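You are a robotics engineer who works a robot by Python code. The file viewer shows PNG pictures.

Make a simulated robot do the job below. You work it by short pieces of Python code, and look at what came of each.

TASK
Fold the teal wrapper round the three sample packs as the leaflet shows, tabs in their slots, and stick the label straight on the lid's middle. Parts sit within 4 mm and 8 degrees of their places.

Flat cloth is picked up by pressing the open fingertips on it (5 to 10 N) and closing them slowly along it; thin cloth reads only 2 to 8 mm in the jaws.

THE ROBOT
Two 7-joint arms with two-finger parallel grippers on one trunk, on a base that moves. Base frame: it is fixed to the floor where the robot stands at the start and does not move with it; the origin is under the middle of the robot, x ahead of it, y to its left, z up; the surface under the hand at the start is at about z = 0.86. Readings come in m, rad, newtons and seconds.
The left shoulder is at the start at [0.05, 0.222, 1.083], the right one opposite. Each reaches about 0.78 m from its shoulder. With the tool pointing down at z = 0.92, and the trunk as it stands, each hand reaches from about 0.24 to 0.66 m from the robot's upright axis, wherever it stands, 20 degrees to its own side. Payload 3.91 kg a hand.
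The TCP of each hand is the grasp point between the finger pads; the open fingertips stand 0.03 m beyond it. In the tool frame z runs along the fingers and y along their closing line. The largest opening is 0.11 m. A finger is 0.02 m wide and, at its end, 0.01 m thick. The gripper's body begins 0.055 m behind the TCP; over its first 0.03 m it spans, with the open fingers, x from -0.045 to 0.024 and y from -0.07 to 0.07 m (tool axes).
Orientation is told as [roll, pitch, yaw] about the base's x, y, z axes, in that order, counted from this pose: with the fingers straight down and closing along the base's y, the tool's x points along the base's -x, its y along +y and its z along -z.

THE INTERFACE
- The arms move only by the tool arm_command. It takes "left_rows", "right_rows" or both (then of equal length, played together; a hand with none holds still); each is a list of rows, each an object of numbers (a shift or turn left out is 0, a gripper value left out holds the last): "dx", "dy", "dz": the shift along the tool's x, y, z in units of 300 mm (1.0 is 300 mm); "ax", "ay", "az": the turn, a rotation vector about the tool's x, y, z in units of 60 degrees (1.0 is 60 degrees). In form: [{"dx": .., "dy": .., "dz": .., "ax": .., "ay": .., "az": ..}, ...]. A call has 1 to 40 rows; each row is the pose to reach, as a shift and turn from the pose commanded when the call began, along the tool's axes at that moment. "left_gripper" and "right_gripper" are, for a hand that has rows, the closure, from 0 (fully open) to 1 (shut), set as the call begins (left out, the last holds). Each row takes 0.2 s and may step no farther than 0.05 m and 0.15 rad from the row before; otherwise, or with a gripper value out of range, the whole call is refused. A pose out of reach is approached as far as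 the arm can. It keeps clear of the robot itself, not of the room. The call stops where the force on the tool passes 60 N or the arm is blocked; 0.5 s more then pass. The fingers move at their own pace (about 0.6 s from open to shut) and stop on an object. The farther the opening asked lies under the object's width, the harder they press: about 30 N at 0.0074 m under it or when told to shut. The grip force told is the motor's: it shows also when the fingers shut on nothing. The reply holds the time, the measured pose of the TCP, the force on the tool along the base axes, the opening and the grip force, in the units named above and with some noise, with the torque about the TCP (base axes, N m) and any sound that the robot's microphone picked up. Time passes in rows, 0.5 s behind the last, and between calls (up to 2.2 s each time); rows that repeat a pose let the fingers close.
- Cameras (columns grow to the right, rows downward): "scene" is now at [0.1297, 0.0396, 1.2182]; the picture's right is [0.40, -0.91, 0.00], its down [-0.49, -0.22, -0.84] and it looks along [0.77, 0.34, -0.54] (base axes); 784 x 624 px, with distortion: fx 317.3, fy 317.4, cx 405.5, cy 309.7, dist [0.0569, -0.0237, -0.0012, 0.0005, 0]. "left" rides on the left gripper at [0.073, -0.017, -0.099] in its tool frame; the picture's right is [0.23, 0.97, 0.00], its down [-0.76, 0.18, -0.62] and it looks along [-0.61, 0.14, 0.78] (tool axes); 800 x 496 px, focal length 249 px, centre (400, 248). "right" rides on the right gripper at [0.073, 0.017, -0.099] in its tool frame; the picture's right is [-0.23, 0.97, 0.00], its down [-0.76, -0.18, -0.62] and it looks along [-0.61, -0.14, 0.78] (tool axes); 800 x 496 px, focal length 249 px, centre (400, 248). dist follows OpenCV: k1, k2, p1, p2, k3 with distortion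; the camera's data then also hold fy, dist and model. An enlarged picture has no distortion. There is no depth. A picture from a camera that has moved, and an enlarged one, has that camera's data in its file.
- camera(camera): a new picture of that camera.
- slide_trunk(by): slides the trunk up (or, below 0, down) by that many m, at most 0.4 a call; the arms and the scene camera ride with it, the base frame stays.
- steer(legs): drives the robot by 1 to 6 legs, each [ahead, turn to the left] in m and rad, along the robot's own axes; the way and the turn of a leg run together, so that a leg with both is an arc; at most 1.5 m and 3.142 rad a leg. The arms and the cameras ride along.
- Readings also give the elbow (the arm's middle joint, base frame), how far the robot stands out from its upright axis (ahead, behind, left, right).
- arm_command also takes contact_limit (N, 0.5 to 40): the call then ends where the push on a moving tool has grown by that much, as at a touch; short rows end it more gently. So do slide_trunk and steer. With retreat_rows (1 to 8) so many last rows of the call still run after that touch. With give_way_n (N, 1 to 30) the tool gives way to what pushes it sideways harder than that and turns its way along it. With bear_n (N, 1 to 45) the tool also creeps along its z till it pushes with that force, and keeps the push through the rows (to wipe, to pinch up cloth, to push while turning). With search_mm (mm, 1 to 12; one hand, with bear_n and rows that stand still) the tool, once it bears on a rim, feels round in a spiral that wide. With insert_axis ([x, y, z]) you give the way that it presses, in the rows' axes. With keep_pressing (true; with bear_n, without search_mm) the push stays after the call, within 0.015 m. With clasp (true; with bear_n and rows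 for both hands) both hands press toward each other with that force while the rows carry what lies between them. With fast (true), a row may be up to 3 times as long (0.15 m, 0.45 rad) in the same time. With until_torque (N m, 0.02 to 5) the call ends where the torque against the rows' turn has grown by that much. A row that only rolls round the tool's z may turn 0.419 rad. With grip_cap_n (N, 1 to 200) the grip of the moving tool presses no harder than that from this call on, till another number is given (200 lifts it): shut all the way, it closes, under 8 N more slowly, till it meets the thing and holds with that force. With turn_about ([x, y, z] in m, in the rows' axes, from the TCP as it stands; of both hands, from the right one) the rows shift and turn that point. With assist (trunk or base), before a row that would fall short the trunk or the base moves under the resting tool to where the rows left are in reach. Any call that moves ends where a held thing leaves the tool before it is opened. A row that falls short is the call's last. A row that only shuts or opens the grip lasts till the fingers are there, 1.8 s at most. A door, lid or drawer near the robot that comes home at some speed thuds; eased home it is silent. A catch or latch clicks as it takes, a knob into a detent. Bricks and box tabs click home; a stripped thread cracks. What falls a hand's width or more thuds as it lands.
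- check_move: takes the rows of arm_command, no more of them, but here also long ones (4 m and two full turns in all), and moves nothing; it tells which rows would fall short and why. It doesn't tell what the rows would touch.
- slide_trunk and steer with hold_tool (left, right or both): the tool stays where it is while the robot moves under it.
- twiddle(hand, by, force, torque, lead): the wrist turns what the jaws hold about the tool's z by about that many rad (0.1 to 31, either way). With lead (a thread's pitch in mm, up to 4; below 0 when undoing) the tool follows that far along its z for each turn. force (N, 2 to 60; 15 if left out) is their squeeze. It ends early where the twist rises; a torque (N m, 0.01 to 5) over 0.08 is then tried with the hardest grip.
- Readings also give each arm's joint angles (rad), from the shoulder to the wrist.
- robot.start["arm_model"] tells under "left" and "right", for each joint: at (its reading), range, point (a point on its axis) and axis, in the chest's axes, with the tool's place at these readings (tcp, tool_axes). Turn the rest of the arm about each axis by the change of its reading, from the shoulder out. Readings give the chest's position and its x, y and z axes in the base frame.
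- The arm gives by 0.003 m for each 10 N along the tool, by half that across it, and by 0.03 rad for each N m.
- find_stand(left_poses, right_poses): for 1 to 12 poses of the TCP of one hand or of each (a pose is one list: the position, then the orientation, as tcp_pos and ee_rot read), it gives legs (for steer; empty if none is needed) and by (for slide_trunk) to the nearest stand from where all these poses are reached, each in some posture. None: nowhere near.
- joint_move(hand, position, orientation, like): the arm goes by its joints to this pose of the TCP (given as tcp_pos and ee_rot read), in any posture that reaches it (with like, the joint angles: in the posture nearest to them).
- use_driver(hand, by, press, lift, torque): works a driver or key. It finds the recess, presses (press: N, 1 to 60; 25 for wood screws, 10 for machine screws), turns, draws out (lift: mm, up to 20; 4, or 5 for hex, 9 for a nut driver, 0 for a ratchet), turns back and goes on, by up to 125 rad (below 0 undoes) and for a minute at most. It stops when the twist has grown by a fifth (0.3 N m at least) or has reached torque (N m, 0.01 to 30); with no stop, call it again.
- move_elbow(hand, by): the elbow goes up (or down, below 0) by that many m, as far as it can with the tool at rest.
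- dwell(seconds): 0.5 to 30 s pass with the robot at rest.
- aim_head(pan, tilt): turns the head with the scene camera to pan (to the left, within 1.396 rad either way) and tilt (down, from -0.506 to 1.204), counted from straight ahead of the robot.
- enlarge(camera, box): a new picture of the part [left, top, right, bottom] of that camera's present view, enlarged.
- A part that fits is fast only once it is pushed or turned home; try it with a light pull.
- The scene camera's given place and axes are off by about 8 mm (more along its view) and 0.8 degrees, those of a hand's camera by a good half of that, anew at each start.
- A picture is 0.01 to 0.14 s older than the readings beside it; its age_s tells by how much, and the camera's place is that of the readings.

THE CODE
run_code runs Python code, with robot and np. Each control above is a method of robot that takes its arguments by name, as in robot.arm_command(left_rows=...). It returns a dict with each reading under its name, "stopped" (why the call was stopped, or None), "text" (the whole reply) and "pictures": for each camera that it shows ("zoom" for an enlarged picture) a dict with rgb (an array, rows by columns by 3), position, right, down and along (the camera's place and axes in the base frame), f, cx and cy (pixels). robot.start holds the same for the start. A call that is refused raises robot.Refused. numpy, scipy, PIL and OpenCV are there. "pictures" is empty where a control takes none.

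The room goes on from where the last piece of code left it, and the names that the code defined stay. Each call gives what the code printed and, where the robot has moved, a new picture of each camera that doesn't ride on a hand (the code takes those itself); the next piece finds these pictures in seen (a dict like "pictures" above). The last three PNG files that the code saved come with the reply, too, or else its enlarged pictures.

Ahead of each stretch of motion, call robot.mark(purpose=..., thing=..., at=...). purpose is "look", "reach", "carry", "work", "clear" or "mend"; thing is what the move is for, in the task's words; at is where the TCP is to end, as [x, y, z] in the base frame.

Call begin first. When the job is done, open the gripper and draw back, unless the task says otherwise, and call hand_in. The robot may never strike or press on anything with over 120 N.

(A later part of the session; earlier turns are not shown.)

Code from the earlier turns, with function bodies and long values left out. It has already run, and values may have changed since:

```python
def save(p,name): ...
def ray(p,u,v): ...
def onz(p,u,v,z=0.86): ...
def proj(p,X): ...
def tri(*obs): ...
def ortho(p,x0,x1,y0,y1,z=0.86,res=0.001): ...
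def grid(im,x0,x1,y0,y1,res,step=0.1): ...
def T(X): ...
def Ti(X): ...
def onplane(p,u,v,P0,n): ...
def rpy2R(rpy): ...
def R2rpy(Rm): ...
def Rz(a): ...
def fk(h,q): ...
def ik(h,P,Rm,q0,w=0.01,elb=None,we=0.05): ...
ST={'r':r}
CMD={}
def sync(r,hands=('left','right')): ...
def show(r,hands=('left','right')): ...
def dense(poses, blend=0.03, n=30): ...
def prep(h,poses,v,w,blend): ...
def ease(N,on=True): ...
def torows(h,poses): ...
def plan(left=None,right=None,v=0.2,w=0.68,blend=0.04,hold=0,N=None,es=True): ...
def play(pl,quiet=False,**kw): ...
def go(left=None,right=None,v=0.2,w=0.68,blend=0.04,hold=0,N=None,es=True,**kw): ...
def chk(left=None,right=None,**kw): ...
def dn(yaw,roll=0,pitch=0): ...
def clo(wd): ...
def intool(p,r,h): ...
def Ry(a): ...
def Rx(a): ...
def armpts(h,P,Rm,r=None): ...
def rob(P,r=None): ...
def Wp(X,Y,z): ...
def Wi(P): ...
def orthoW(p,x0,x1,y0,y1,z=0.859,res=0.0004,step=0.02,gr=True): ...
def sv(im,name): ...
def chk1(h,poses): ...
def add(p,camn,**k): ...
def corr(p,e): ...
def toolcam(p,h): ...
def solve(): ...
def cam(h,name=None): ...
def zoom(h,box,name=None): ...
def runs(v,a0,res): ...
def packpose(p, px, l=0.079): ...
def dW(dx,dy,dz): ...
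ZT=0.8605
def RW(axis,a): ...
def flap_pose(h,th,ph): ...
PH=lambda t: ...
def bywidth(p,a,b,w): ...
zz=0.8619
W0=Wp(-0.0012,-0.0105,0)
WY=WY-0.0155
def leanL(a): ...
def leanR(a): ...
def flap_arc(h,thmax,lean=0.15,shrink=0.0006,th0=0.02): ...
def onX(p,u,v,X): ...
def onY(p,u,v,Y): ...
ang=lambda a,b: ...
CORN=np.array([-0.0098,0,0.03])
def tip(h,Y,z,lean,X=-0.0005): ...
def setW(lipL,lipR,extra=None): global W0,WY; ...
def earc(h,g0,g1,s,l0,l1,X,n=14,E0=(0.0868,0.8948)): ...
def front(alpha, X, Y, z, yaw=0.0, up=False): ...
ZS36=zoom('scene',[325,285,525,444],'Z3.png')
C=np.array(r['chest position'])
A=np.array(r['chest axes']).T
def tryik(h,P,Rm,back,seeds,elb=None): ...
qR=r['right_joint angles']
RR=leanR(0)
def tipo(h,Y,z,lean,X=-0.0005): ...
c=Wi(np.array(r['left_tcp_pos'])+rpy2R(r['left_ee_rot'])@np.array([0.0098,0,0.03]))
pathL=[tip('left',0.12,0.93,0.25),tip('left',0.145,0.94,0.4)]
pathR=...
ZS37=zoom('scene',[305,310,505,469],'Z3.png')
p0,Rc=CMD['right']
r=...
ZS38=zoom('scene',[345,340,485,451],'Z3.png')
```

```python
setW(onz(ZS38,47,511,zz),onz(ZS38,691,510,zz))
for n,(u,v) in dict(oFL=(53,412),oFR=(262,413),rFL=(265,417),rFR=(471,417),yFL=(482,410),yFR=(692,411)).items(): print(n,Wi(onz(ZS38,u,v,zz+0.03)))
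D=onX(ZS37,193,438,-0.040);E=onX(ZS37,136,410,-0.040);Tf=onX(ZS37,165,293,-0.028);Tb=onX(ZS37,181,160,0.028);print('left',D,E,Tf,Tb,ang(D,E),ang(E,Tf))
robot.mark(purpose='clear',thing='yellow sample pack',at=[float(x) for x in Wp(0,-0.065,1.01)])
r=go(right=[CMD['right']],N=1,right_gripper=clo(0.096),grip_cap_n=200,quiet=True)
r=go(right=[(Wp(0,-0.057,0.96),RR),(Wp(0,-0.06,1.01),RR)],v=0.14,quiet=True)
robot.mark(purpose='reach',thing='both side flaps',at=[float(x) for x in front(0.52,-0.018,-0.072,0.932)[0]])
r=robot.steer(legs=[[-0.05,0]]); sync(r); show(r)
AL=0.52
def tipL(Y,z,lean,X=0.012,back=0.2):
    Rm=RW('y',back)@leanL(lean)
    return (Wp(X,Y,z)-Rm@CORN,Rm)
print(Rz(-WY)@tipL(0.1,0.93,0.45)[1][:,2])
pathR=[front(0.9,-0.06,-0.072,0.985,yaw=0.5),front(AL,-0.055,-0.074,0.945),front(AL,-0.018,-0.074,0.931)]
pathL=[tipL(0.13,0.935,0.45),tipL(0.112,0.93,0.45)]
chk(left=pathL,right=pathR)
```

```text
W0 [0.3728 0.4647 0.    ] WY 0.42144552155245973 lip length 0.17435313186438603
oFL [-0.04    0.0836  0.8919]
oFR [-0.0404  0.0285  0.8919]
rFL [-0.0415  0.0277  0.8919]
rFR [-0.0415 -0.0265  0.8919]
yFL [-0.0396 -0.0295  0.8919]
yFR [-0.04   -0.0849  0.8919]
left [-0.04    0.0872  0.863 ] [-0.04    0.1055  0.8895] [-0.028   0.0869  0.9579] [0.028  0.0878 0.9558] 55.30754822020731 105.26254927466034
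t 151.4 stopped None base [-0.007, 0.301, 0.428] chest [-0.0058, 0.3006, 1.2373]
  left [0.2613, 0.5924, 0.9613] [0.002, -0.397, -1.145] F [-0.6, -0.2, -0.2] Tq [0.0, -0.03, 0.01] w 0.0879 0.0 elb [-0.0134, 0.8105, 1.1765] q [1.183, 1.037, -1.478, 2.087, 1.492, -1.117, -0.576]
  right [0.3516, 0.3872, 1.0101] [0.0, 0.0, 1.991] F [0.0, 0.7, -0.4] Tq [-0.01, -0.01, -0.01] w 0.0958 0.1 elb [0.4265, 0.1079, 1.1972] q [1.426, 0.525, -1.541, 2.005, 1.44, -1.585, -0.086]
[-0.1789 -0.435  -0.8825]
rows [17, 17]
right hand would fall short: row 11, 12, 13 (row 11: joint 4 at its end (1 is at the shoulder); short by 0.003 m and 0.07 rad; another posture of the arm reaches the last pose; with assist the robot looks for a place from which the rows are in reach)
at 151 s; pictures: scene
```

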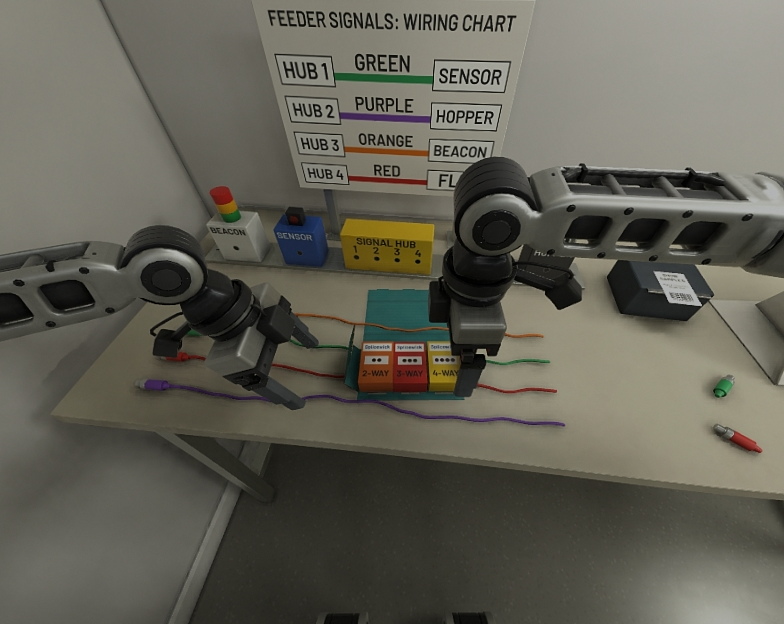

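```python
def handpts(P,Rm,w,h='right'):
    d={}
    for sy,n in ((1,'p'),(-1,'m')):
        d['tip'+n]=np.array([P+Rm@np.array([x,sy*(w/2+y),z]) for x in (-0.012,0.012) for y in (0,0.012) for z in (0.03,0.0,-0.03)])
    cy=0.017 if h=='right' else -0.017
    d['cam']=np.array([P+Rm@np.array([0.08+a,cy+b,-0.108+c]) for a in (-0.025,0.025) for b in (-0.025,0.025) for c in (-0.025,0.025)])
    d['body']=np.array([P+Rm@np.array([x,y,z]) for x in (-0.045,0.024) for y in (-0.07,0.07) for z in (-0.055,-0.12)])
    return {k:np.array([Wi(p) for p in v]) for k,v in d.items()}
pathR=[front(1.05,-0.045,-0.05,0.98,yaw=0.25),front(0.62,-0.055,-0.07,0.942),front(AL,-0.018,-0.074,0.931)]
pl=plan(left=pathL,right=pathR,blend=0.02)
print(robot.check_move(left_rows=torows('left',pl['left']),right_rows=torows('right',pl['right']))['text'])
for P_,R_ in pl['right']:
    d=handpts(P_,R_,0.08); print({k:(v[:,0].max().round(3),v[:,1].min().round(3),v[:,1].max().round(3),v[:,2].min().round(3)) for k,v in d.items() if k!='body'}.__repr__().replace('np.float64',''))
```

```text
every row is in reach
{'tipp': ((-0.09), (-0.072), (-0.047), (0.979)), 'tipm': ((0.002), (-0.077), (-0.051), (0.98)), 'cam': ((-0.047), (-0.169), (-0.116), (1.091))}
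{'tipp': ((-0.088), (-0.068), (-0.04), (0.978)), 'tipm': ((0.003), (-0.082), (-0.053), (0.981)), 'cam': ((-0.055), (-0.172), (-0.113), (1.086))}
{'tipp': ((-0.084), (-0.063), (-0.032), (0.976)), 'tipm': ((0.005), (-0.088), (-0.057), (0.982)), 'cam': ((-0.064), (-0.174), (-0.108), (1.08))}
{'tipp': ((-0.08), (-0.058), (-0.025), (0.975)), 'tipm': ((0.005), (-0.093), (-0.06), (0.982)), 'cam': ((-0.074), (-0.173), (-0.102), (1.074))}
{'tipp': ((-0.075), (-0.052), (-0.018), (0.974)), 'tipm': ((0.005), (-0.098), (-0.063), (0.982)), 'cam': ((-0.084), (-0.17), (-0.095), (1.067))}
{'tipp': ((-0.07), (-0.047), (-0.012), (0.974)), 'tipm': ((0.004), (-0.102), (-0.067), (0.982)), 'cam': ((-0.094), (-0.164), (-0.088), (1.061))}
{'tipp': ((-0.064), (-0.042), (-0.007), (0.974)), 'tipm': ((0.002), (-0.105), (-0.07), (0.982)), 'cam': ((-0.103), (-0.157), (-0.079), (1.054))}
{'tipp': ((-0.058), (-0.036), (-0.002), (0.974)), 'tipm': ((-0.001), (-0.108), (-0.074), (0.982)), 'cam': ((-0.112), (-0.147), (-0.069), (1.048))}
{'tipp': ((-0.052), (-0.031), (0.001), (0.975)), 'tipm': ((-0.004), (-0.109), (-0.077), (0.981)), 'cam': ((-0.12), (-0.135), (-0.059), (1.043))}
{'tipp': ((-0.046), (-0.026), (0.003), (0.976)), 'tipm': ((-0.007), (-0.109), (-0.08), (0.98)), 'cam': ((-0.127), (-0.121), (-0.049), (1.037))}
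{'tipp': ((-0.04), (-0.021), (0.005), (0.978)), 'tipm': ((-0.012), (-0.109), (-0.083), (0.979)), 'cam': ((-0.133), (-0.106), (-0.038), (1.033))}
{'tipp': ((-0.037), (-0.021), (0.002), (0.973)), 'tipm': ((-0.017), (-0.11), (-0.087), (0.974)), 'cam': ((-0.142), (-0.096), (-0.032), (1.017))}
{'tipp': ((-0.038), (-0.023), (-0.003), (0.962)), 'tipm': ((-0.024), (-0.114), (-0.094), (0.963)), 'cam': ((-0.153), (-0.091), (-0.031), (0.99))}
{'tipp': ((-0.04), (-0.026), (-0.01), (0.952)), 'tipm': ((-0.032), (-0.118), (-0.101), (0.953)), 'cam': ((-0.163), (-0.086), (-0.03), (0.964))}
{'tipp': ((-0.041), (-0.029), (-0.016), (0.943)), 'tipm': ((-0.039), (-0.121), (-0.108), (0.944)), 'cam': ((-0.17), (-0.08), (-0.028), (0.938))}
{'tipp': ((-0.022), (-0.032), (-0.02), (0.934)), 'tipm': ((-0.022), (-0.124), (-0.112), (0.934)), 'cam': ((-0.153), (-0.08), (-0.03), (0.915))}
{'tipp': ((-0.007), (-0.034), (-0.022), (0.929)), 'tipm': ((-0.007), (-0.126), (-0.114), (0.929)), 'cam': ((-0.139), (-0.082), (-0.032), (0.905))}
at 151 s; pictures: scene
```

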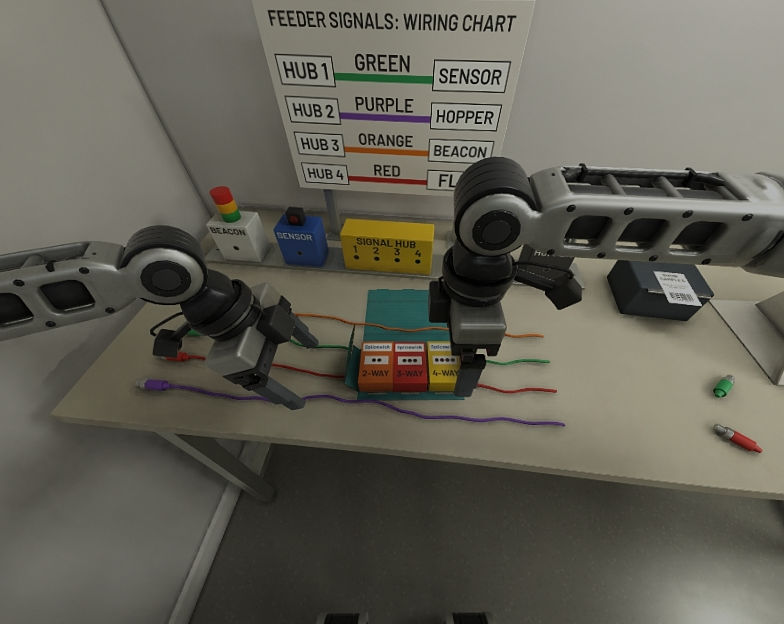

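```python
r=play(pl,left_gripper=clo(0.002),right_gripper=clo(0.08)); sync(r)
for h,pt in (('left',CORN),('right',np.array([0.0098,-0.04,0.03]))): print(h,Wi(CMD[h][0]+CMD[h][1]@pt))
R39=cam('right','R39.png'); L39=cam('left','L39.png'); ZS39=zoom('scene',[305,290,505,449],'Z3.png')
```

```text
t 155.3 stopped None base [-0.0073, 0.3009, 0.428] chest [-0.0059, 0.301, 1.2388]
  left [0.332, 0.5931, 0.9524] [-0.218, -0.438, -1.057] F [-0.2, -0.6, 1.0] Tq [0.0, -0.02, -0.02] w 0.0 23.0 elb [0.0636, 0.7826, 1.1582] q [1.197, 0.764, -1.433, 1.635, 1.747, -1.262, -0.761]
  right [0.3684, 0.3814, 0.9552] [0.0, -1.052, 0.419] F [-0.9, 0.9, 0.3] Tq [0.0, -0.01, 0.0] w 0.0797 0.0 elb [0.3936, 0.0908, 1.0984] q [1.037, 0.529, -1.897, 2.264, -0.18, -1.768, 1.826]
left [0.0108 0.1121 0.93  ]
right [-0.017  -0.1142  0.9318]
at 155 s; pictures: scene, R39.png, L39.png, Z3.png
```

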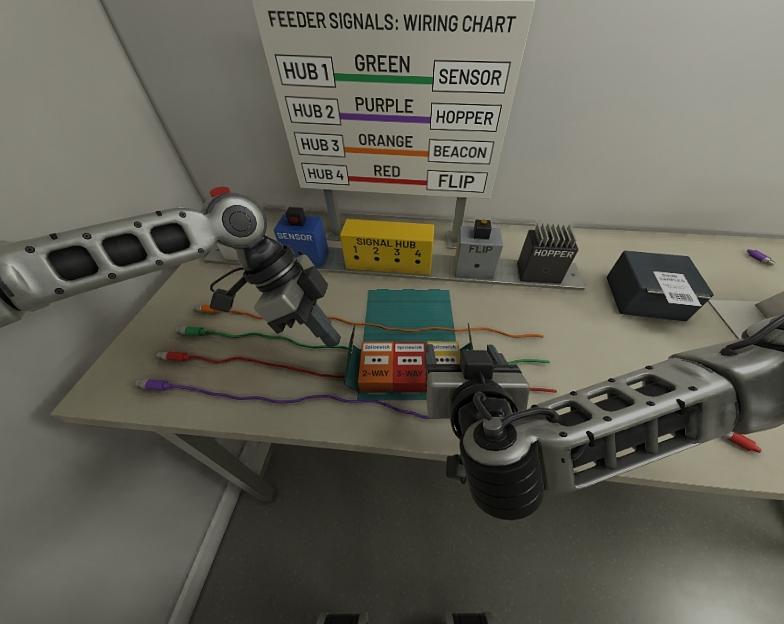

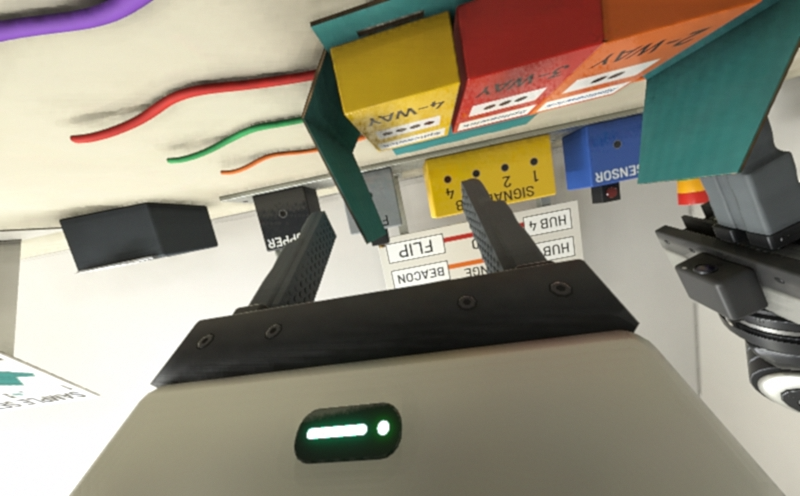

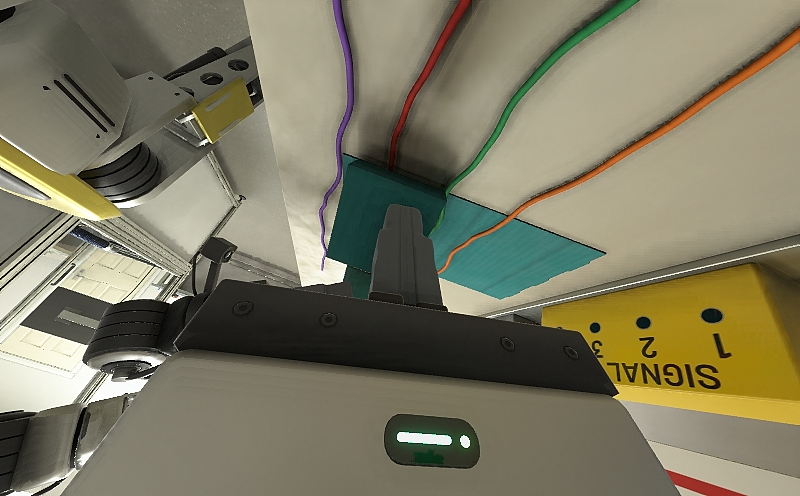

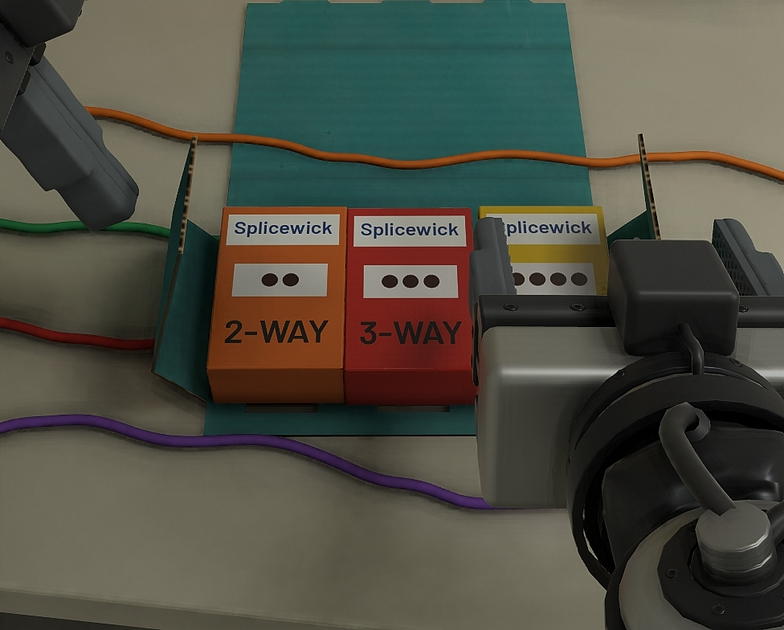

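```python
print(Wi(onz(ZS39,204,435,zz)),Wi(onz(ZS39,246,4,zz)),Wi(onz(ZS39,565,5,zz)))
def flapstate(t,Dend=87,Eend=92):
    Dd=np.radians(54+(Dend-54)*t); g=Dd+np.radians(50+(Eend-50)*t)
    E=np.array([0.0873,0.8613])+0.0337*np.array([np.cos(Dd),np.sin(Dd)])
    return E,g
def onflap(t,s):
    E,g=flapstate(t); return E+s*np.array([np.cos(g),np.sin(g)])+0.0007*np.array([np.sin(g),-np.cos(g)]),g
def leftfold(t,s=0.042,lean=0.45):
    c,g=onflap(t,s)
    if np.pi-g>lean: return tipL(c[0],c[1],lean)
    c,g=onflap(t,s-0.0196); return tipL(c[0]-0.0196*np.cos(lean),c[1]+0.0196*np.sin(lean)+0.0015,lean)
def rightfold(t,s=0.044,w=0.08,X=-0.018):
    c,g=onflap(t,s); return front(AL,X,-c[0]+w/2,c[1])
robot.mark(purpose='work',thing='side flaps of the wrapper',at=[float(x) for x in leftfold(0.97)[0]])
r=go(left=[leftfold(t) for t in np.linspace(0,0.97,14)],right=[rightfold(t) for t in np.linspace(0,0.5,8)],v=0.04,blend=0)
ZS40=zoom('scene',[330,300,490,427],'Z3.png'); R40=cam('right','R40.png')
```

```text
[-0.0547  0.0861  0.8619] [0.1957 0.0876 0.8619] [ 0.195  -0.0863  0.8619]
t 157.8 stopped None base [-0.0073, 0.3009, 0.428] chest [-0.0062, 0.3005, 1.2367]
  left [0.359, 0.5377, 0.9318] [-0.228, -0.447, -1.053] F [0.3, -0.5, 1.9] Tq [-0.01, -0.01, -0.02] w 0.0 22.1 elb [0.1032, 0.7604, 1.1421] q [1.187, 0.593, -1.482, 1.557, 1.703, -1.194, -0.679]
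  right [0.3471, 0.4262, 0.9449] [-0.001, -1.05, 0.421] F [0.9, -0.5, 0.3] Tq [-0.03, 0.01, -0.03] w 0.0798 0.2 elb [0.3848, 0.1388, 1.0765] q [0.995, 0.347, -1.868, 2.135, -0.155, -1.822, 1.817]
at 158 s; pictures: scene, Z3.png, R40.png
```

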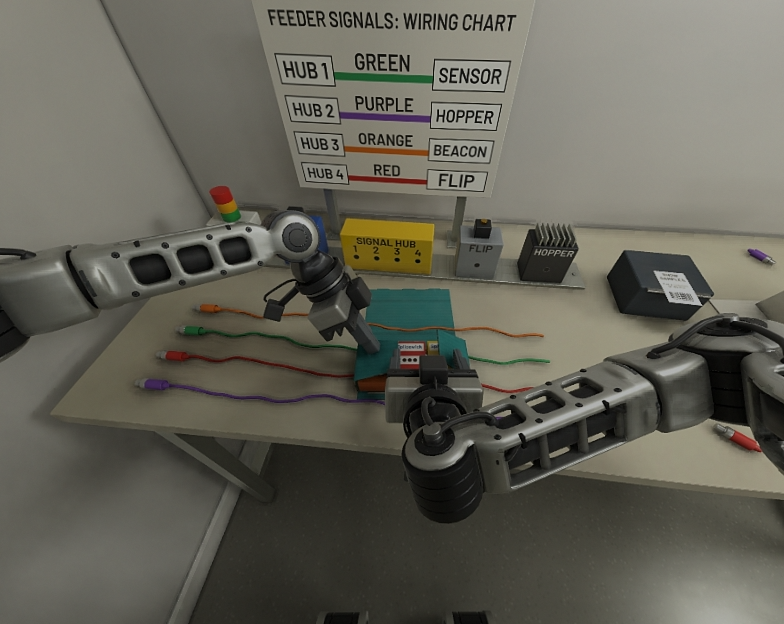

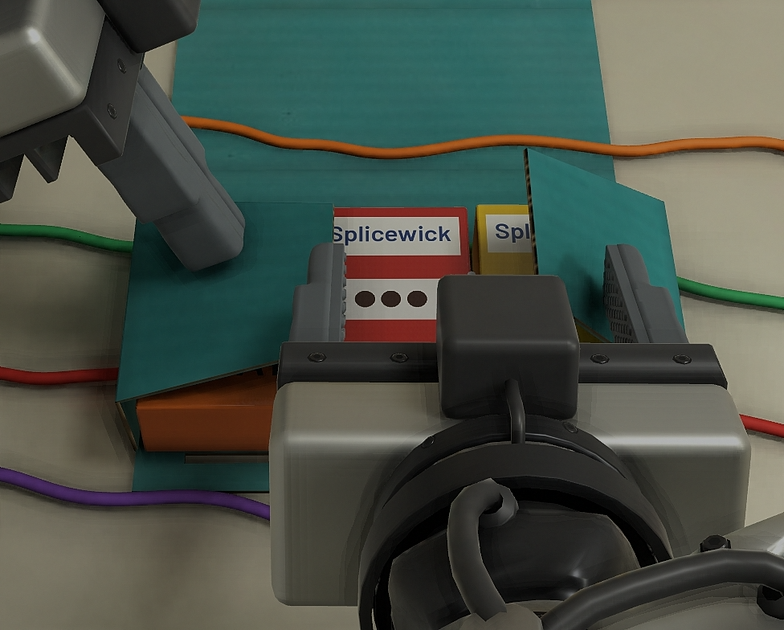

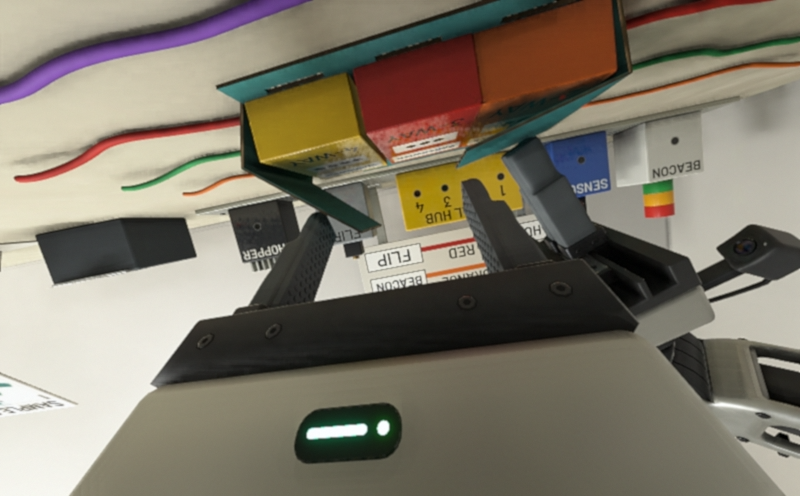

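```python
print('lipL',Wi(onz(ZS40,132,491,zz)),'lipR',Wi(onz(R40,217,87,zz)))
D=onX(ZS40,136,451,-0.040);E=onX(ZS40,117,402,-0.040);Tb=onX(ZS40,333,205,0.028);print('left',D,E,Tb,ang(D,E),ang(E,Tb))
Eb=onX(ZS40,664,202,0.040);Tb=onX(ZS40,525,149,0.028);print('right',Eb,Tb,ang(Eb,Tb))
print('right by hand cam',onX(R40,243,104,-0.040),onX(R40,243,170,-0.040),onX(R40,378,229,-0.028))
print('left by hand cam',onX(R40,631,69,-0.040),onX(R40,458,166,-0.028))
for h,pt in (('left',CORN),('right',np.array([0.0098,-0.04,0.03]))): print(h,Wi(np.array(r[h+'_tcp_pos'])+rpy2R(r[h+'_ee_rot'])@pt))
```

```text
lipL [-0.0546  0.0864  0.8619] lipR [-0.0559 -0.0883  0.8619]
left [-0.04    0.0865  0.8613] [-0.04    0.0889  0.8949] [0.028  0.0204 0.9079] 85.87900310029306 169.26884762386342
right [ 0.04   -0.097   0.8929] [ 0.028  -0.0431  0.9392] 139.35263843311455
right by hand cam [-0.04   -0.0886  0.8627] [-0.04   -0.0983  0.8936] [-0.028  -0.0365  0.9383]
left by hand cam [-0.04    0.0873  0.8926] [-0.028   0.0123  0.9142]
left [0.0126 0.0503 0.9097]
right [-0.0181 -0.0646  0.9215]
at 158 s; pictures: none, as the robot has not moved
```

```python
pl_,Rl_=CMD['left']
robot.mark(purpose='work',thing='side flaps of the wrapper',at=[float(x) for x in rightfold(1.0)[0]])
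r=go(left=[(pl_+dW(0,-0.0005,-0.003),Rl_)],right=[rightfold(t) for t in np.linspace(0.55,0.97,7)],v=0.035,blend=0)
P_,R_=CMD['right']
r=go(right=[(P_+dW(0,0.0008,-0.012),R_)],v=0.012,es=False,contact_limit=7)
print(Wi(np.array(r['right_tcp_pos'])+rpy2R(r['right_ee_rot'])@np.array([0.0098,-0.04,0.03]))); show(r,('left',))
ZS41=zoom('scene',[330,300,490,427],'Z3.png'); R41=cam('right','R41.png')
```

```text
t 159.2 stopped None base [-0.0073, 0.3009, 0.428] chest [-0.0059, 0.3007, 1.2382]
  left [0.3591, 0.5366, 0.9281] [-0.228, -0.447, -1.053] F [-0.8, -0.6, 1.8] Tq [-0.03, 0.03, 0.01] w 0.0 22.2 elb [0.1049, 0.7595, 1.1393] q [1.178, 0.588, -1.484, 1.548, 1.698, -1.187, -0.684]
  right [0.3384, 0.4428, 0.9215] [-0.003, -1.05, 0.423] F [0.6, 0.8, 1.4] Tq [-0.01, 0.0, 0.0] w 0.0798 0.0 elb [0.3715, 0.1598, 1.0635] q [0.958, 0.278, -1.892, 2.023, -0.176, -1.792, 1.85]
t 160.8 stopped stopped in row 5 (right hand): the force on the tool changed by as much as was asked; the commanded pose now lies on the row's line, as far along as the tool got base [-0.0073, 0.3009, 0.428] chest [-0.0059, 0.3006, 1.2382]
  right [0.3383, 0.4445, 0.9187] [0.003, -1.054, 0.42] F [-0.4, -0.5, 2.1] Tq [0.02, -0.02, -0.01] w 0.0797 0.0 elb [0.3679, 0.1566, 1.0624] q [0.948, 0.276, -1.895, 2.012, -0.19, -1.784, 1.852]
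[-0.0185 -0.0442  0.8953]
t 160.8 stopped stopped in row 5 (right hand): the force on the tool changed by as much as was asked; the commanded pose now lies on the row's line, as far along as the tool got base [-0.0073, 0.3009, 0.428] chest [-0.0059, 0.3006, 1.2382]
  left [0.359, 0.5365, 0.9278] [-0.228, -0.447, -1.053] F [0.1, 0.5, -1.1] Tq [-0.02, 0.0, -0.04] w 0.0 22.2 elb [0.1038, 0.7592, 1.1385] q [1.178, 0.588, -1.484, 1.548, 1.698, -1.187, -0.684]
at 161 s; pictures: scene, Z3.png, R41.png
```

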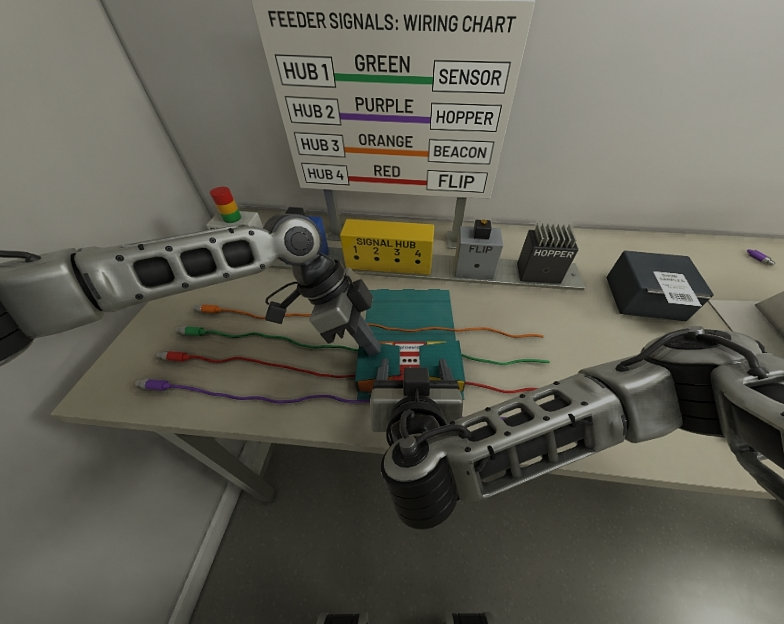

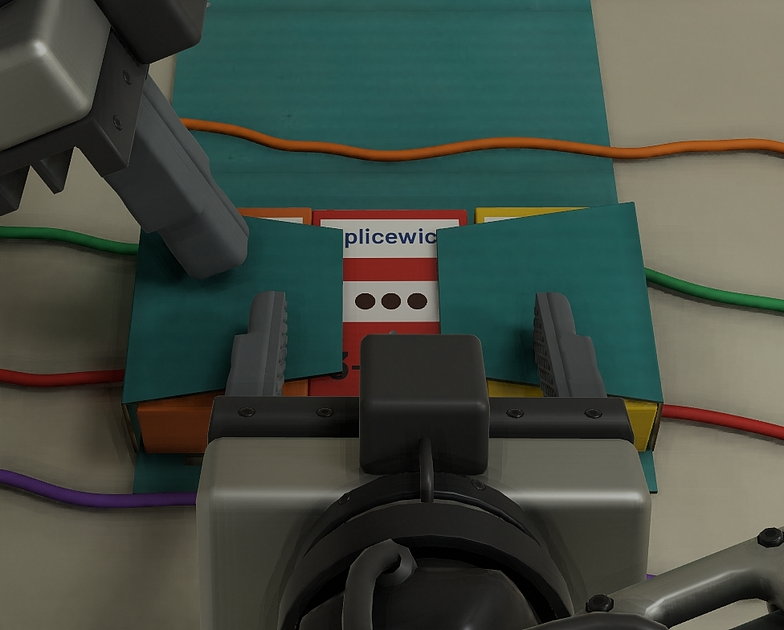

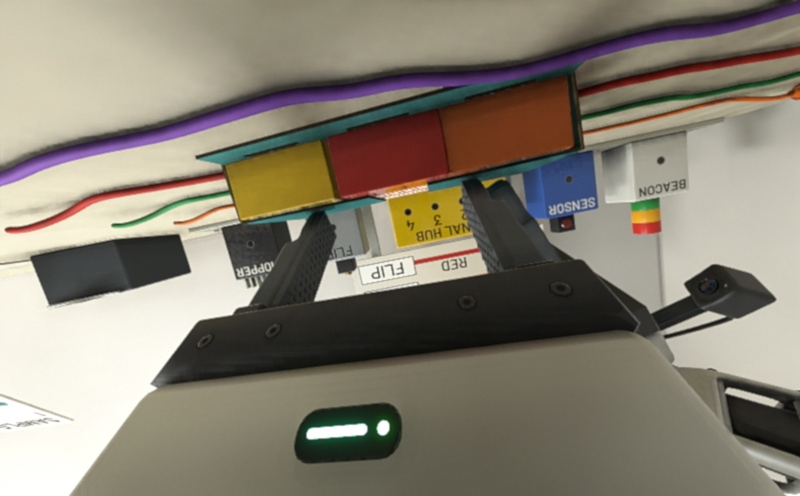

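```python
sync(r,('left',))
P_,R_=CMD['right']
r=go(right=[(P_+dW(0,0,-0.0022),R_)],v=0.012,es=False,hold=2); print(Rz(-WY)@np.array(r['right_mean force']))
WO=0.108
def farpad(X,z,tilt,Y=0.055,w=WO):
    Rm=RW('y',tilt)@leanL(0)
    return (Wp(X,Y,z)-Rm@np.array([0,w/2,0.03]),Rm)
print('back corners',Wi(onz(seen['scene'],368,290,zz)))
path=[(CMD['left'][0]+dW(0.01,0.008,0.03),CMD['left'][1]),farpad(0.206,0.925,0.02),farpad(0.206,0.872,0.02)]
chk(left=path+[farpad(0.206,0.86,0.02)])
robot.mark(purpose='reach',thing='far edge of the lid',at=[float(x) for x in farpad(0.2,0.8605,0.02)[0]])
r=go(left=path,v=0.13,blend=0.025,left_gripper=clo(WO)); sync(r,('left',)); show(r,('right',))
print(Wi(CMD['left'][0]+CMD['left'][1]@np.array([0,WO/2,0.03])))
ZL42=zoom('left',[400,150,560,290],'Z1.png'); ZS42=zoom('scene',[340,255,470,358],'Z3.png')
```

```text
t 161.4 stopped None base [-0.0073, 0.3009, 0.428] chest [-0.0062, 0.3005, 1.2383]
  right [0.3388, 0.4449, 0.9183] [0.003, -1.058, 0.419] F [-0.3, 0.0, 6.1] Tq [-0.03, -0.19, -0.02] w 0.0797 0.0 elb [0.3718, 0.159, 1.0621] q [0.946, 0.276, -1.895, 2.007, -0.197, -1.782, 1.854]
[ 0.3065 -0.0497  6.15  ]
back corners [0.1946 0.0903 0.8619]
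rows [8]
every row is in reach
t 163.8 stopped None base [-0.0073, 0.3009, 0.428] chest [-0.0061, 0.3005, 1.2382]
  left [0.49, 0.578, 0.9015] [-0.02, 0.002, -1.151] F [0.4, 0.0, -0.9] Tq [0.0, 0.01, 0.03] w 0.108 0.0 elb [0.2142, 0.6215, 1.1609] q [1.307, 0.0, -1.6, 0.641, 1.445, -1.36, -0.922]
t 163.8 stopped None base [-0.0073, 0.3009, 0.428] chest [-0.0061, 0.3005, 1.2382]
  right [0.3386, 0.445, 0.9183] [0.001, -1.061, 0.421] F [0.4, 0.7, 6.6] Tq [0.01, -0.12, 0.01] w 0.0797 0.1 elb [0.3669, 0.1594, 1.0597] q [0.946, 0.274, -1.897, 2.007, -0.199, -1.784, 1.854]
[0.2067 0.0554 0.8704]
at 164 s; pictures: scene, Z1.png, Z3.png
```

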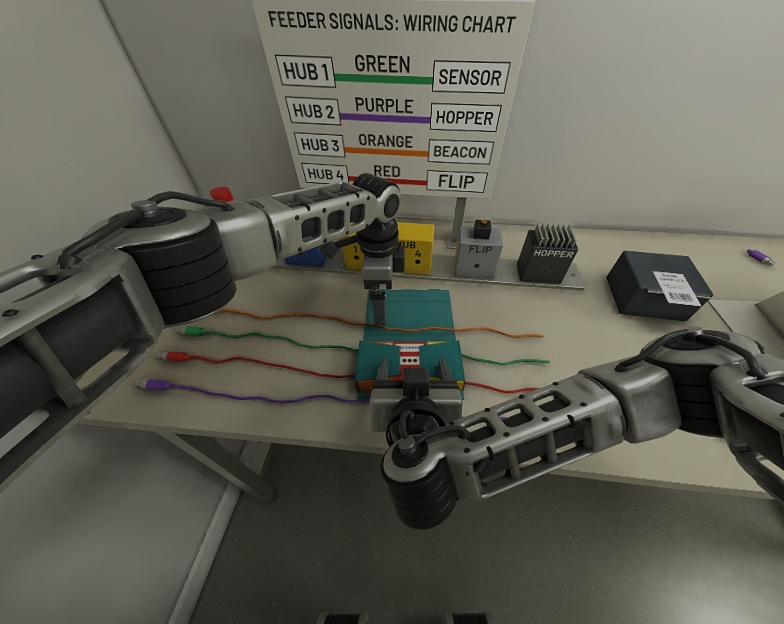

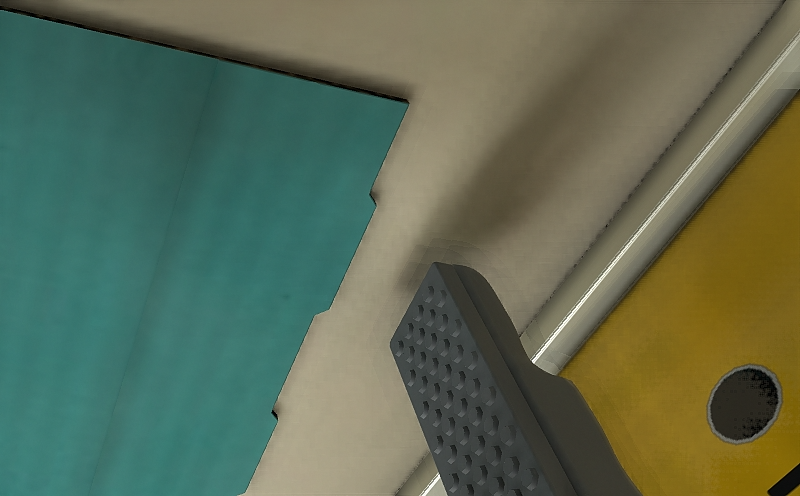

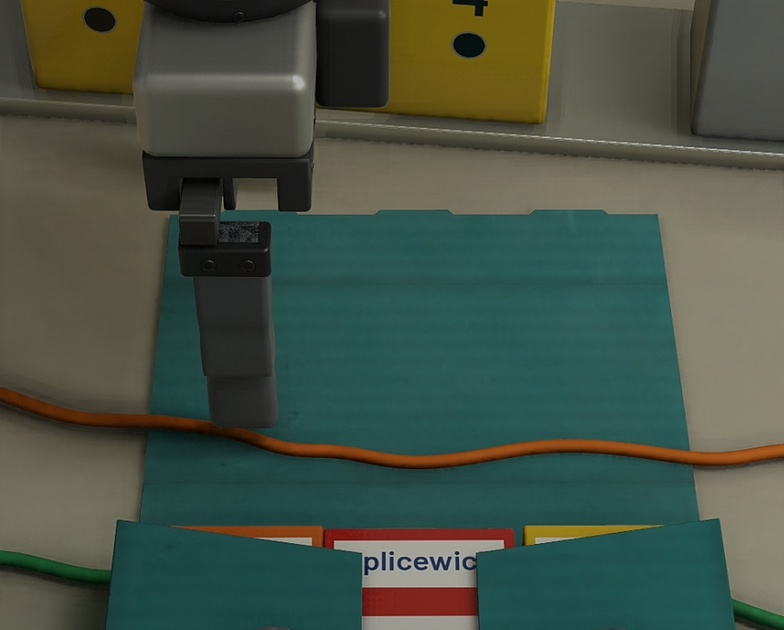

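```python
for n,(u,v) in dict(corner=(409,102),tab1=(377,204),tab2=(330,309),C=(215,62)).items(): print(n,Wi(onz(ZL42,u,v,zz)))
for u,v in [(435,262),(390,344)]: print('pad',Wi(onz(ZL42,u,v,0.8704+0.003)))
Xtab=Wi(onz(ZL42,353,256,zz))[0]; print(Xtab)
r=go(left=[farpad(Xtab+0.004,0.8625,0.02)],v=0.03,es=False,hold=2,bear_n=1.5)
fp=lambda r: Wi(np.array(r['left_tcp_pos'])+rpy2R(r['left_ee_rot'])@np.array([0,r['left_gripper_width']/2,0.03]))
print(fp(r),Wi(np.array(r['left_tcp_pos'])+rpy2R(r['left_ee_rot'])@np.array([0,-WO/2,0.03])),Rz(-WY)@np.array(r['left_mean force']),Rz(-WY)@np.array(r['left_wrist_torque']))
ZL43=zoom('left',[400,150,560,290],'Z1.png')
```

```text
corner [0.1963 0.0867 0.8619]
tab1 [0.1989 0.0671 0.8619]
tab2 [0.1993 0.0426 0.8619]
C [0.162  0.0857 0.8619]
pad [0.2087 0.0639 0.8734]
pad [0.2085 0.0448 0.8734]
0.1989324582207018
t 165.0 stopped None base [-0.0073, 0.3009, 0.428] chest [-0.0062, 0.3006, 1.2382]
  left [0.4879, 0.577, 0.8921] [-0.02, 0.002, -1.149] F [-0.3, 0.1, 0.1] Tq [-0.01, -0.02, 0.0] w 0.108 0.0 elb [0.2134, 0.6237, 1.1545] q [1.288, 0.007, -1.604, 0.653, 1.433, -1.342, -0.911]
[0.2044 0.0555 0.861 ] [0.0964 0.0555 0.8632] [0.0409 0.0912 0.36  ] [-0.0173 -0.0142  0.    ]
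at 165 s; pictures: scene, Z1.png
```

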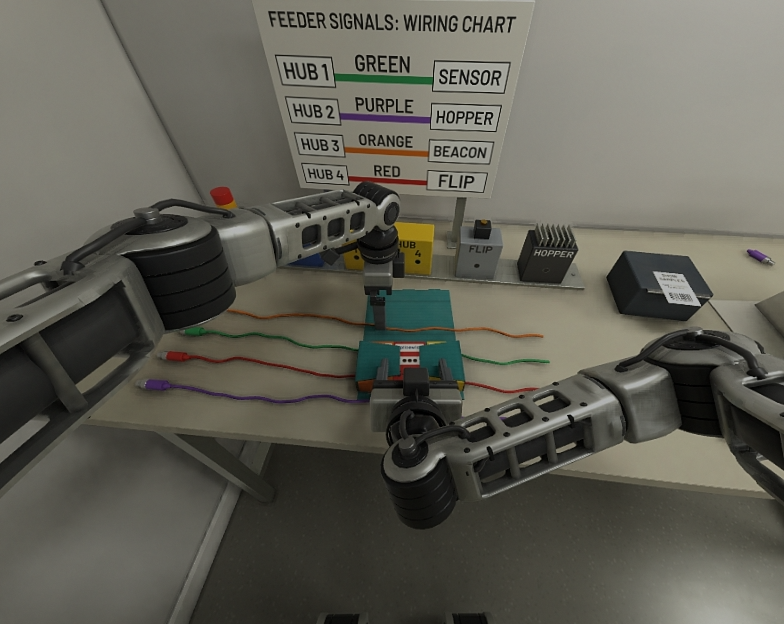

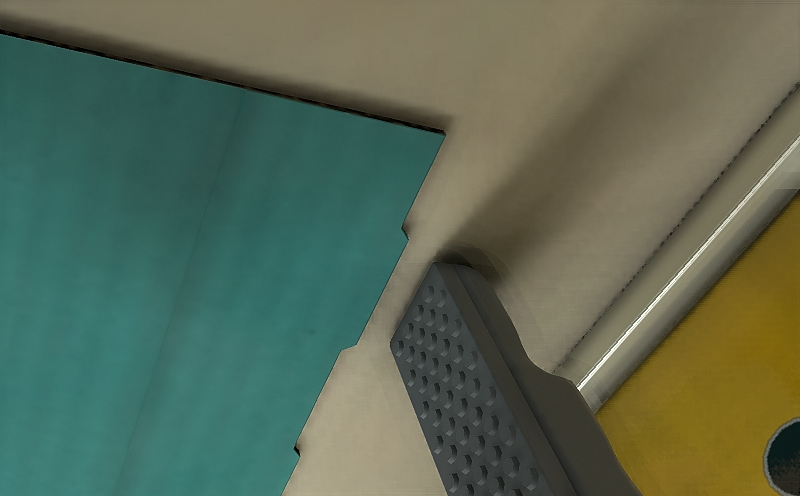

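```python
r=go(left=[CMD['left']],N=6,bear_n=2.0)
print(fp(r),Rz(-WY)@np.array(r['left_mean force']),Rz(-WY)@np.array(r['left_wrist_torque']))
tq=[];ff=[]
for k in range(5):
    q=robot.camera(camera='left')
    if 'left_wrist_torque' in q: tq.append(q['left_wrist_torque']); ff.append(q['left_wrist_force'])
print(tq,ff,q.keys())
```

```text
t 166.4 stopped None base [-0.0073, 0.3009, 0.428] chest [-0.0071, 0.3003, 1.2381]
  left [0.4864, 0.5766, 0.8904] [-0.014, 0.002, -1.15] F [-1.7, 1.1, 3.1] Tq [0.03, -0.09, 0.01] w 0.1079 0.0 elb [0.2134, 0.6237, 1.1545] q [1.286, 0.007, -1.604, 0.653, 1.431, -1.339, -0.909]
[0.203  0.0557 0.8596] [-0.2986  0.2873  1.85  ] [-0.0094 -0.0944  0.01  ]
[] [] dict_keys(['stopped', 'text', 'taken', 'pictures'])
at 166 s; pictures: scene
```

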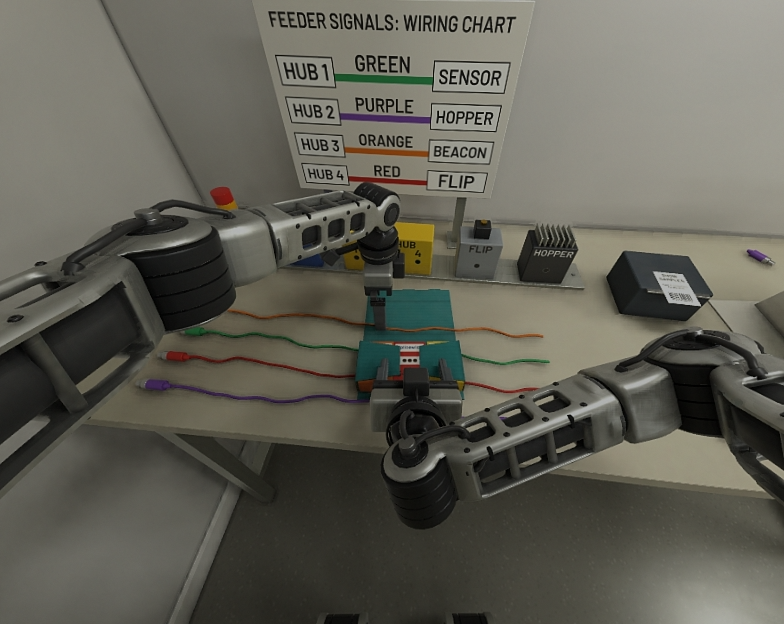

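```python
def dirtool(h,vW): return [float(x) for x in CMD[h][1].T@(Rz(WY)@np.array(vW,float))]
P_,R_=CMD['left']; pad=np.array([0,WO/2,0.03]); c=P_+R_@pad
R2=RW('y',0.005)@R_
try:
    r=go(left=[(c+dW(-0.003,0,0.0003)-R2@pad,R2)],v=0.008,es=False,hold=4,bear_n=3.0,insert_axis=dirtool('left',[-1,0,0]))
    print(fp(r),Rz(-WY)@np.array(r['left_mean force']),Rz(-WY)@np.array(r['left_wrist_torque']),Rz(-WY)@np.array(r['right_mean force']))
except robot.Refused as ex: print('refused',ex)
ZL44=zoom('left',[400,150,560,290],'Z1.png')
```

```text
t 167.8 stopped None base [-0.0073, 0.3009, 0.428] chest [-0.0068, 0.3003, 1.2381]
  left [0.4826, 0.5738, 0.8912] [-0.016, 0.0, -1.15] F [2.8, 1.4, 2.4] Tq [0.07, -0.25, -0.02] w 0.1086 0.9 elb [0.2124, 0.627, 1.1519] q [1.285, 0.024, -1.604, 0.696, 1.426, -1.342, -0.883]
[0.1986 0.0546 0.8603] [2.1992 0.2853 2.4   ] [-0.0384 -0.2568 -0.02  ] [-0.0412  0.1281  6.28  ]
at 168 s; pictures: scene, Z1.png
```

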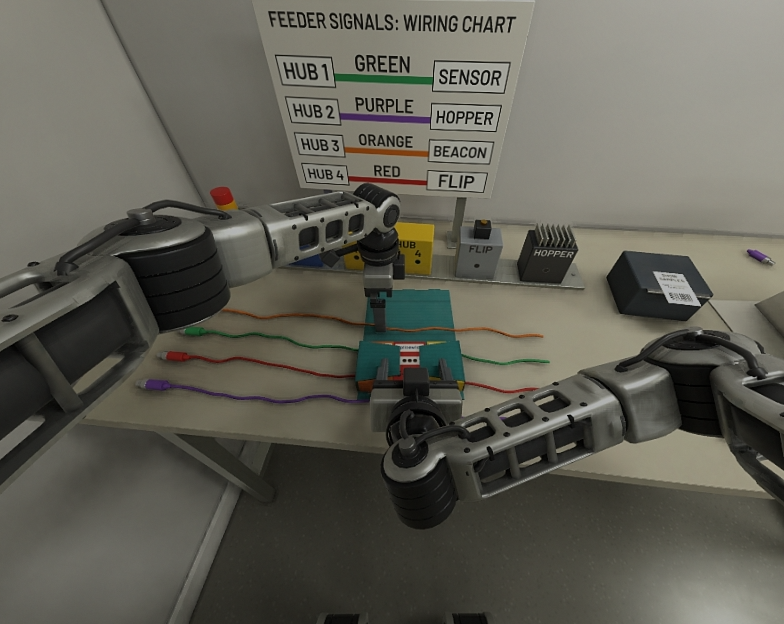

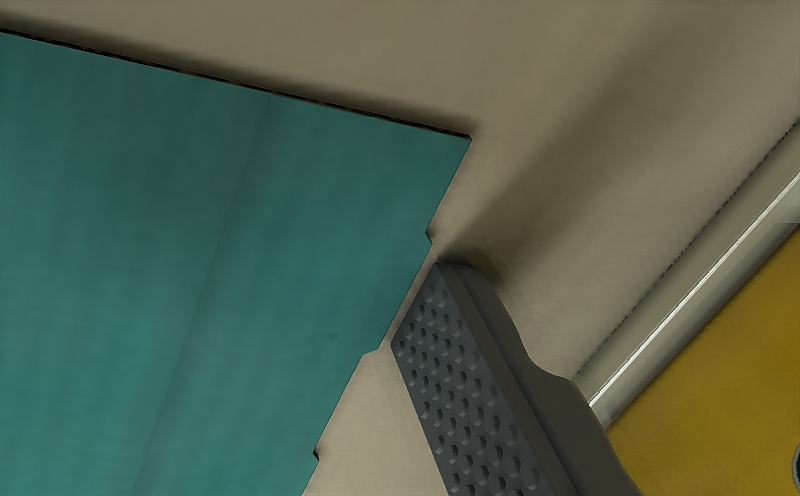

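```python
P_,R_=CMD['left']
r=go(left=[(P_+dW(-0.0005,0,0.0005),R_)],v=0.008,es=False,hold=6,bear_n=3.0,insert_axis=dirtool('left',[-1,0,0]))
print(fp(r),Rz(-WY)@np.array(r['left_mean force']),Rz(-WY)@np.array(r['left_wrist_force']),Rz(-WY)@np.array(r['left_wrist_torque']),Rz(-WY)@np.array(r['right_mean force']))
ZL45=zoom('left',[400,150,560,290],'Z1.png')
```

```text
t 169.4 stopped None base [-0.0073, 0.3009, 0.428] chest [-0.0066, 0.3004, 1.2381]
  left [0.4804, 0.574, 0.8916] [-0.021, 0.001, -1.148] F [2.0, 1.3, 0.4] Tq [0.0, -0.09, 0.02] w 0.1086 2.1 elb [0.2094, 0.6328, 1.1515] q [1.285, 0.035, -1.604, 0.719, 1.424, -1.346, -0.871]
[0.1966 0.0558 0.8605] [ 1.7067 -0.0309  0.71  ] [2.3568 0.3681 0.4   ] [-0.0368 -0.0821  0.02  ] [-0.2215 -0.0541  6.47  ]
at 169 s; pictures: scene, Z1.png
```

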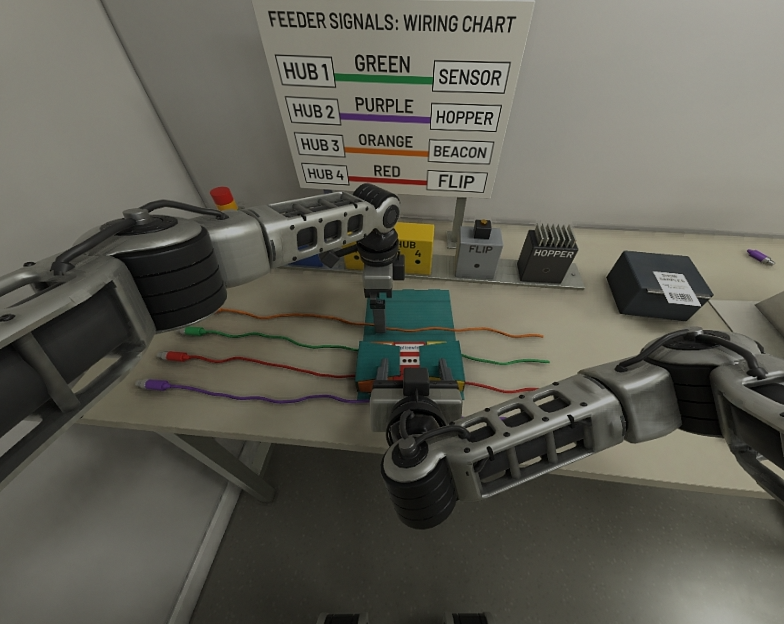

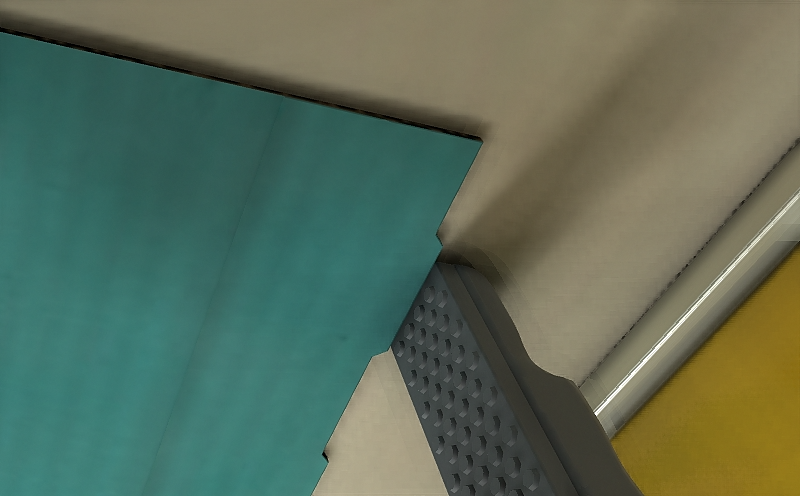

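```python
LA,LB,LC=0.035,0.085,0.0345
AX,AZ=0.0425,0.8613
def chain(a,b,c,lc=LC):
    a,b,c=np.radians([a,b,c]); B_=np.array([AX,AZ])+LA*np.array([np.cos(a),np.sin(a)]); C_=B_+LB*np.array([np.cos(a+b),np.sin(a+b)])
    return B_,C_,C_+lc*np.array([np.cos(a+b+c),np.sin(a+b+c)])
P_,R_=CMD['left']; c0=P_+R_@pad
e0=chain(0,0,0)[2]
xs=[0.25,0.6,1.05,1.6,2.3,3.2,4.4,6,8.2,11.5,16,21.5,27.5,34,41,49,57,63,66]
rows=[]
for x in xs:
    e=chain(x,min(0.85*x,34),min(0.36*x,14))[2]-e0
    ln=0.28*np.clip((x-14)/45,0,1)
    Rm=RW('y',ln)@R_; rows.append((c0+dW(e[0],0,e[1])-Rm@pad,Rm))
print([tuple(np.round(Wi(p+Rm@pad)[[0,2]],4)) for p,Rm in rows].__repr__().replace('np.float64',''))
print('near finger at end',Wi(rows[-1][0]+rows[-1][1]@np.array([0,-WO/2-0.012,0.03])))
tx=robot.check_move(left_rows=torows('left',rows))['text']; print(tx)
if tx.startswith('every'):
    robot.mark(purpose='work',thing='back wall and lid of the wrapper',at=[float(x) for x in rows[-1][0]])
    r=play({'left':rows},bear_n=3.0,insert_axis=dirtool('left',[-1,0,0])); show(r,('right',))
    print(fp(r),Rz(-WY)@np.array(r['left_wrist_force']))
    L46=cam('left','L46.png'); R46=cam('right','R46.png')
```

```text
[((0.1963), (0.8616)), ((0.1962), (0.8633)), ((0.1962), (0.8654)), ((0.1961), (0.868)), ((0.1959), (0.8712)), ((0.1955), (0.8754)), ((0.1948), (0.881)), ((0.1936), (0.8884)), ((0.1912), (0.8984)), ((0.1864), (0.9131)), ((0.1774), (0.9321)), ((0.163), (0.9531)), ((0.1433), (0.9727)), ((0.1183), (0.9891)), ((0.0908), (1.0)), ((0.0709), (1.0055)), ((0.0504), (1.0081)), ((0.0349), (1.0082)), ((0.0272), (1.0077))]
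near finger at end [-0.0874  0.0557  1.0432]
every row is in reach
t 173.6 stopped None base [-0.0073, 0.3009, 0.428] chest [-0.0068, 0.3004, 1.2381]
  left [0.3285, 0.5064, 1.0538] [-0.304, -0.005, -1.15] F [0.3, -0.4, 0.1] Tq [0.01, 0.06, 0.04] w 0.1083 0.0 elb [0.1664, 0.7198, 1.1993] q [1.424, 0.37, -1.389, 1.62, 1.733, -1.796, -0.295]
t 173.6 stopped None base [-0.0073, 0.3009, 0.428] chest [-0.0068, 0.3004, 1.2381]
  right [0.3386, 0.445, 0.9183] [0.001, -1.061, 0.421] F [-0.1, -0.3, 6.6] Tq [0.01, -0.15, 0.03] w 0.0797 0.1 elb [0.3699, 0.1596, 1.0624] q [0.946, 0.274, -1.897, 2.007, -0.197, -1.782, 1.854]
[0.0193 0.0559 1.009 ] [ 0.1101 -0.4877  0.1   ]
at 174 s; pictures: scene, L46.png, R46.png
```

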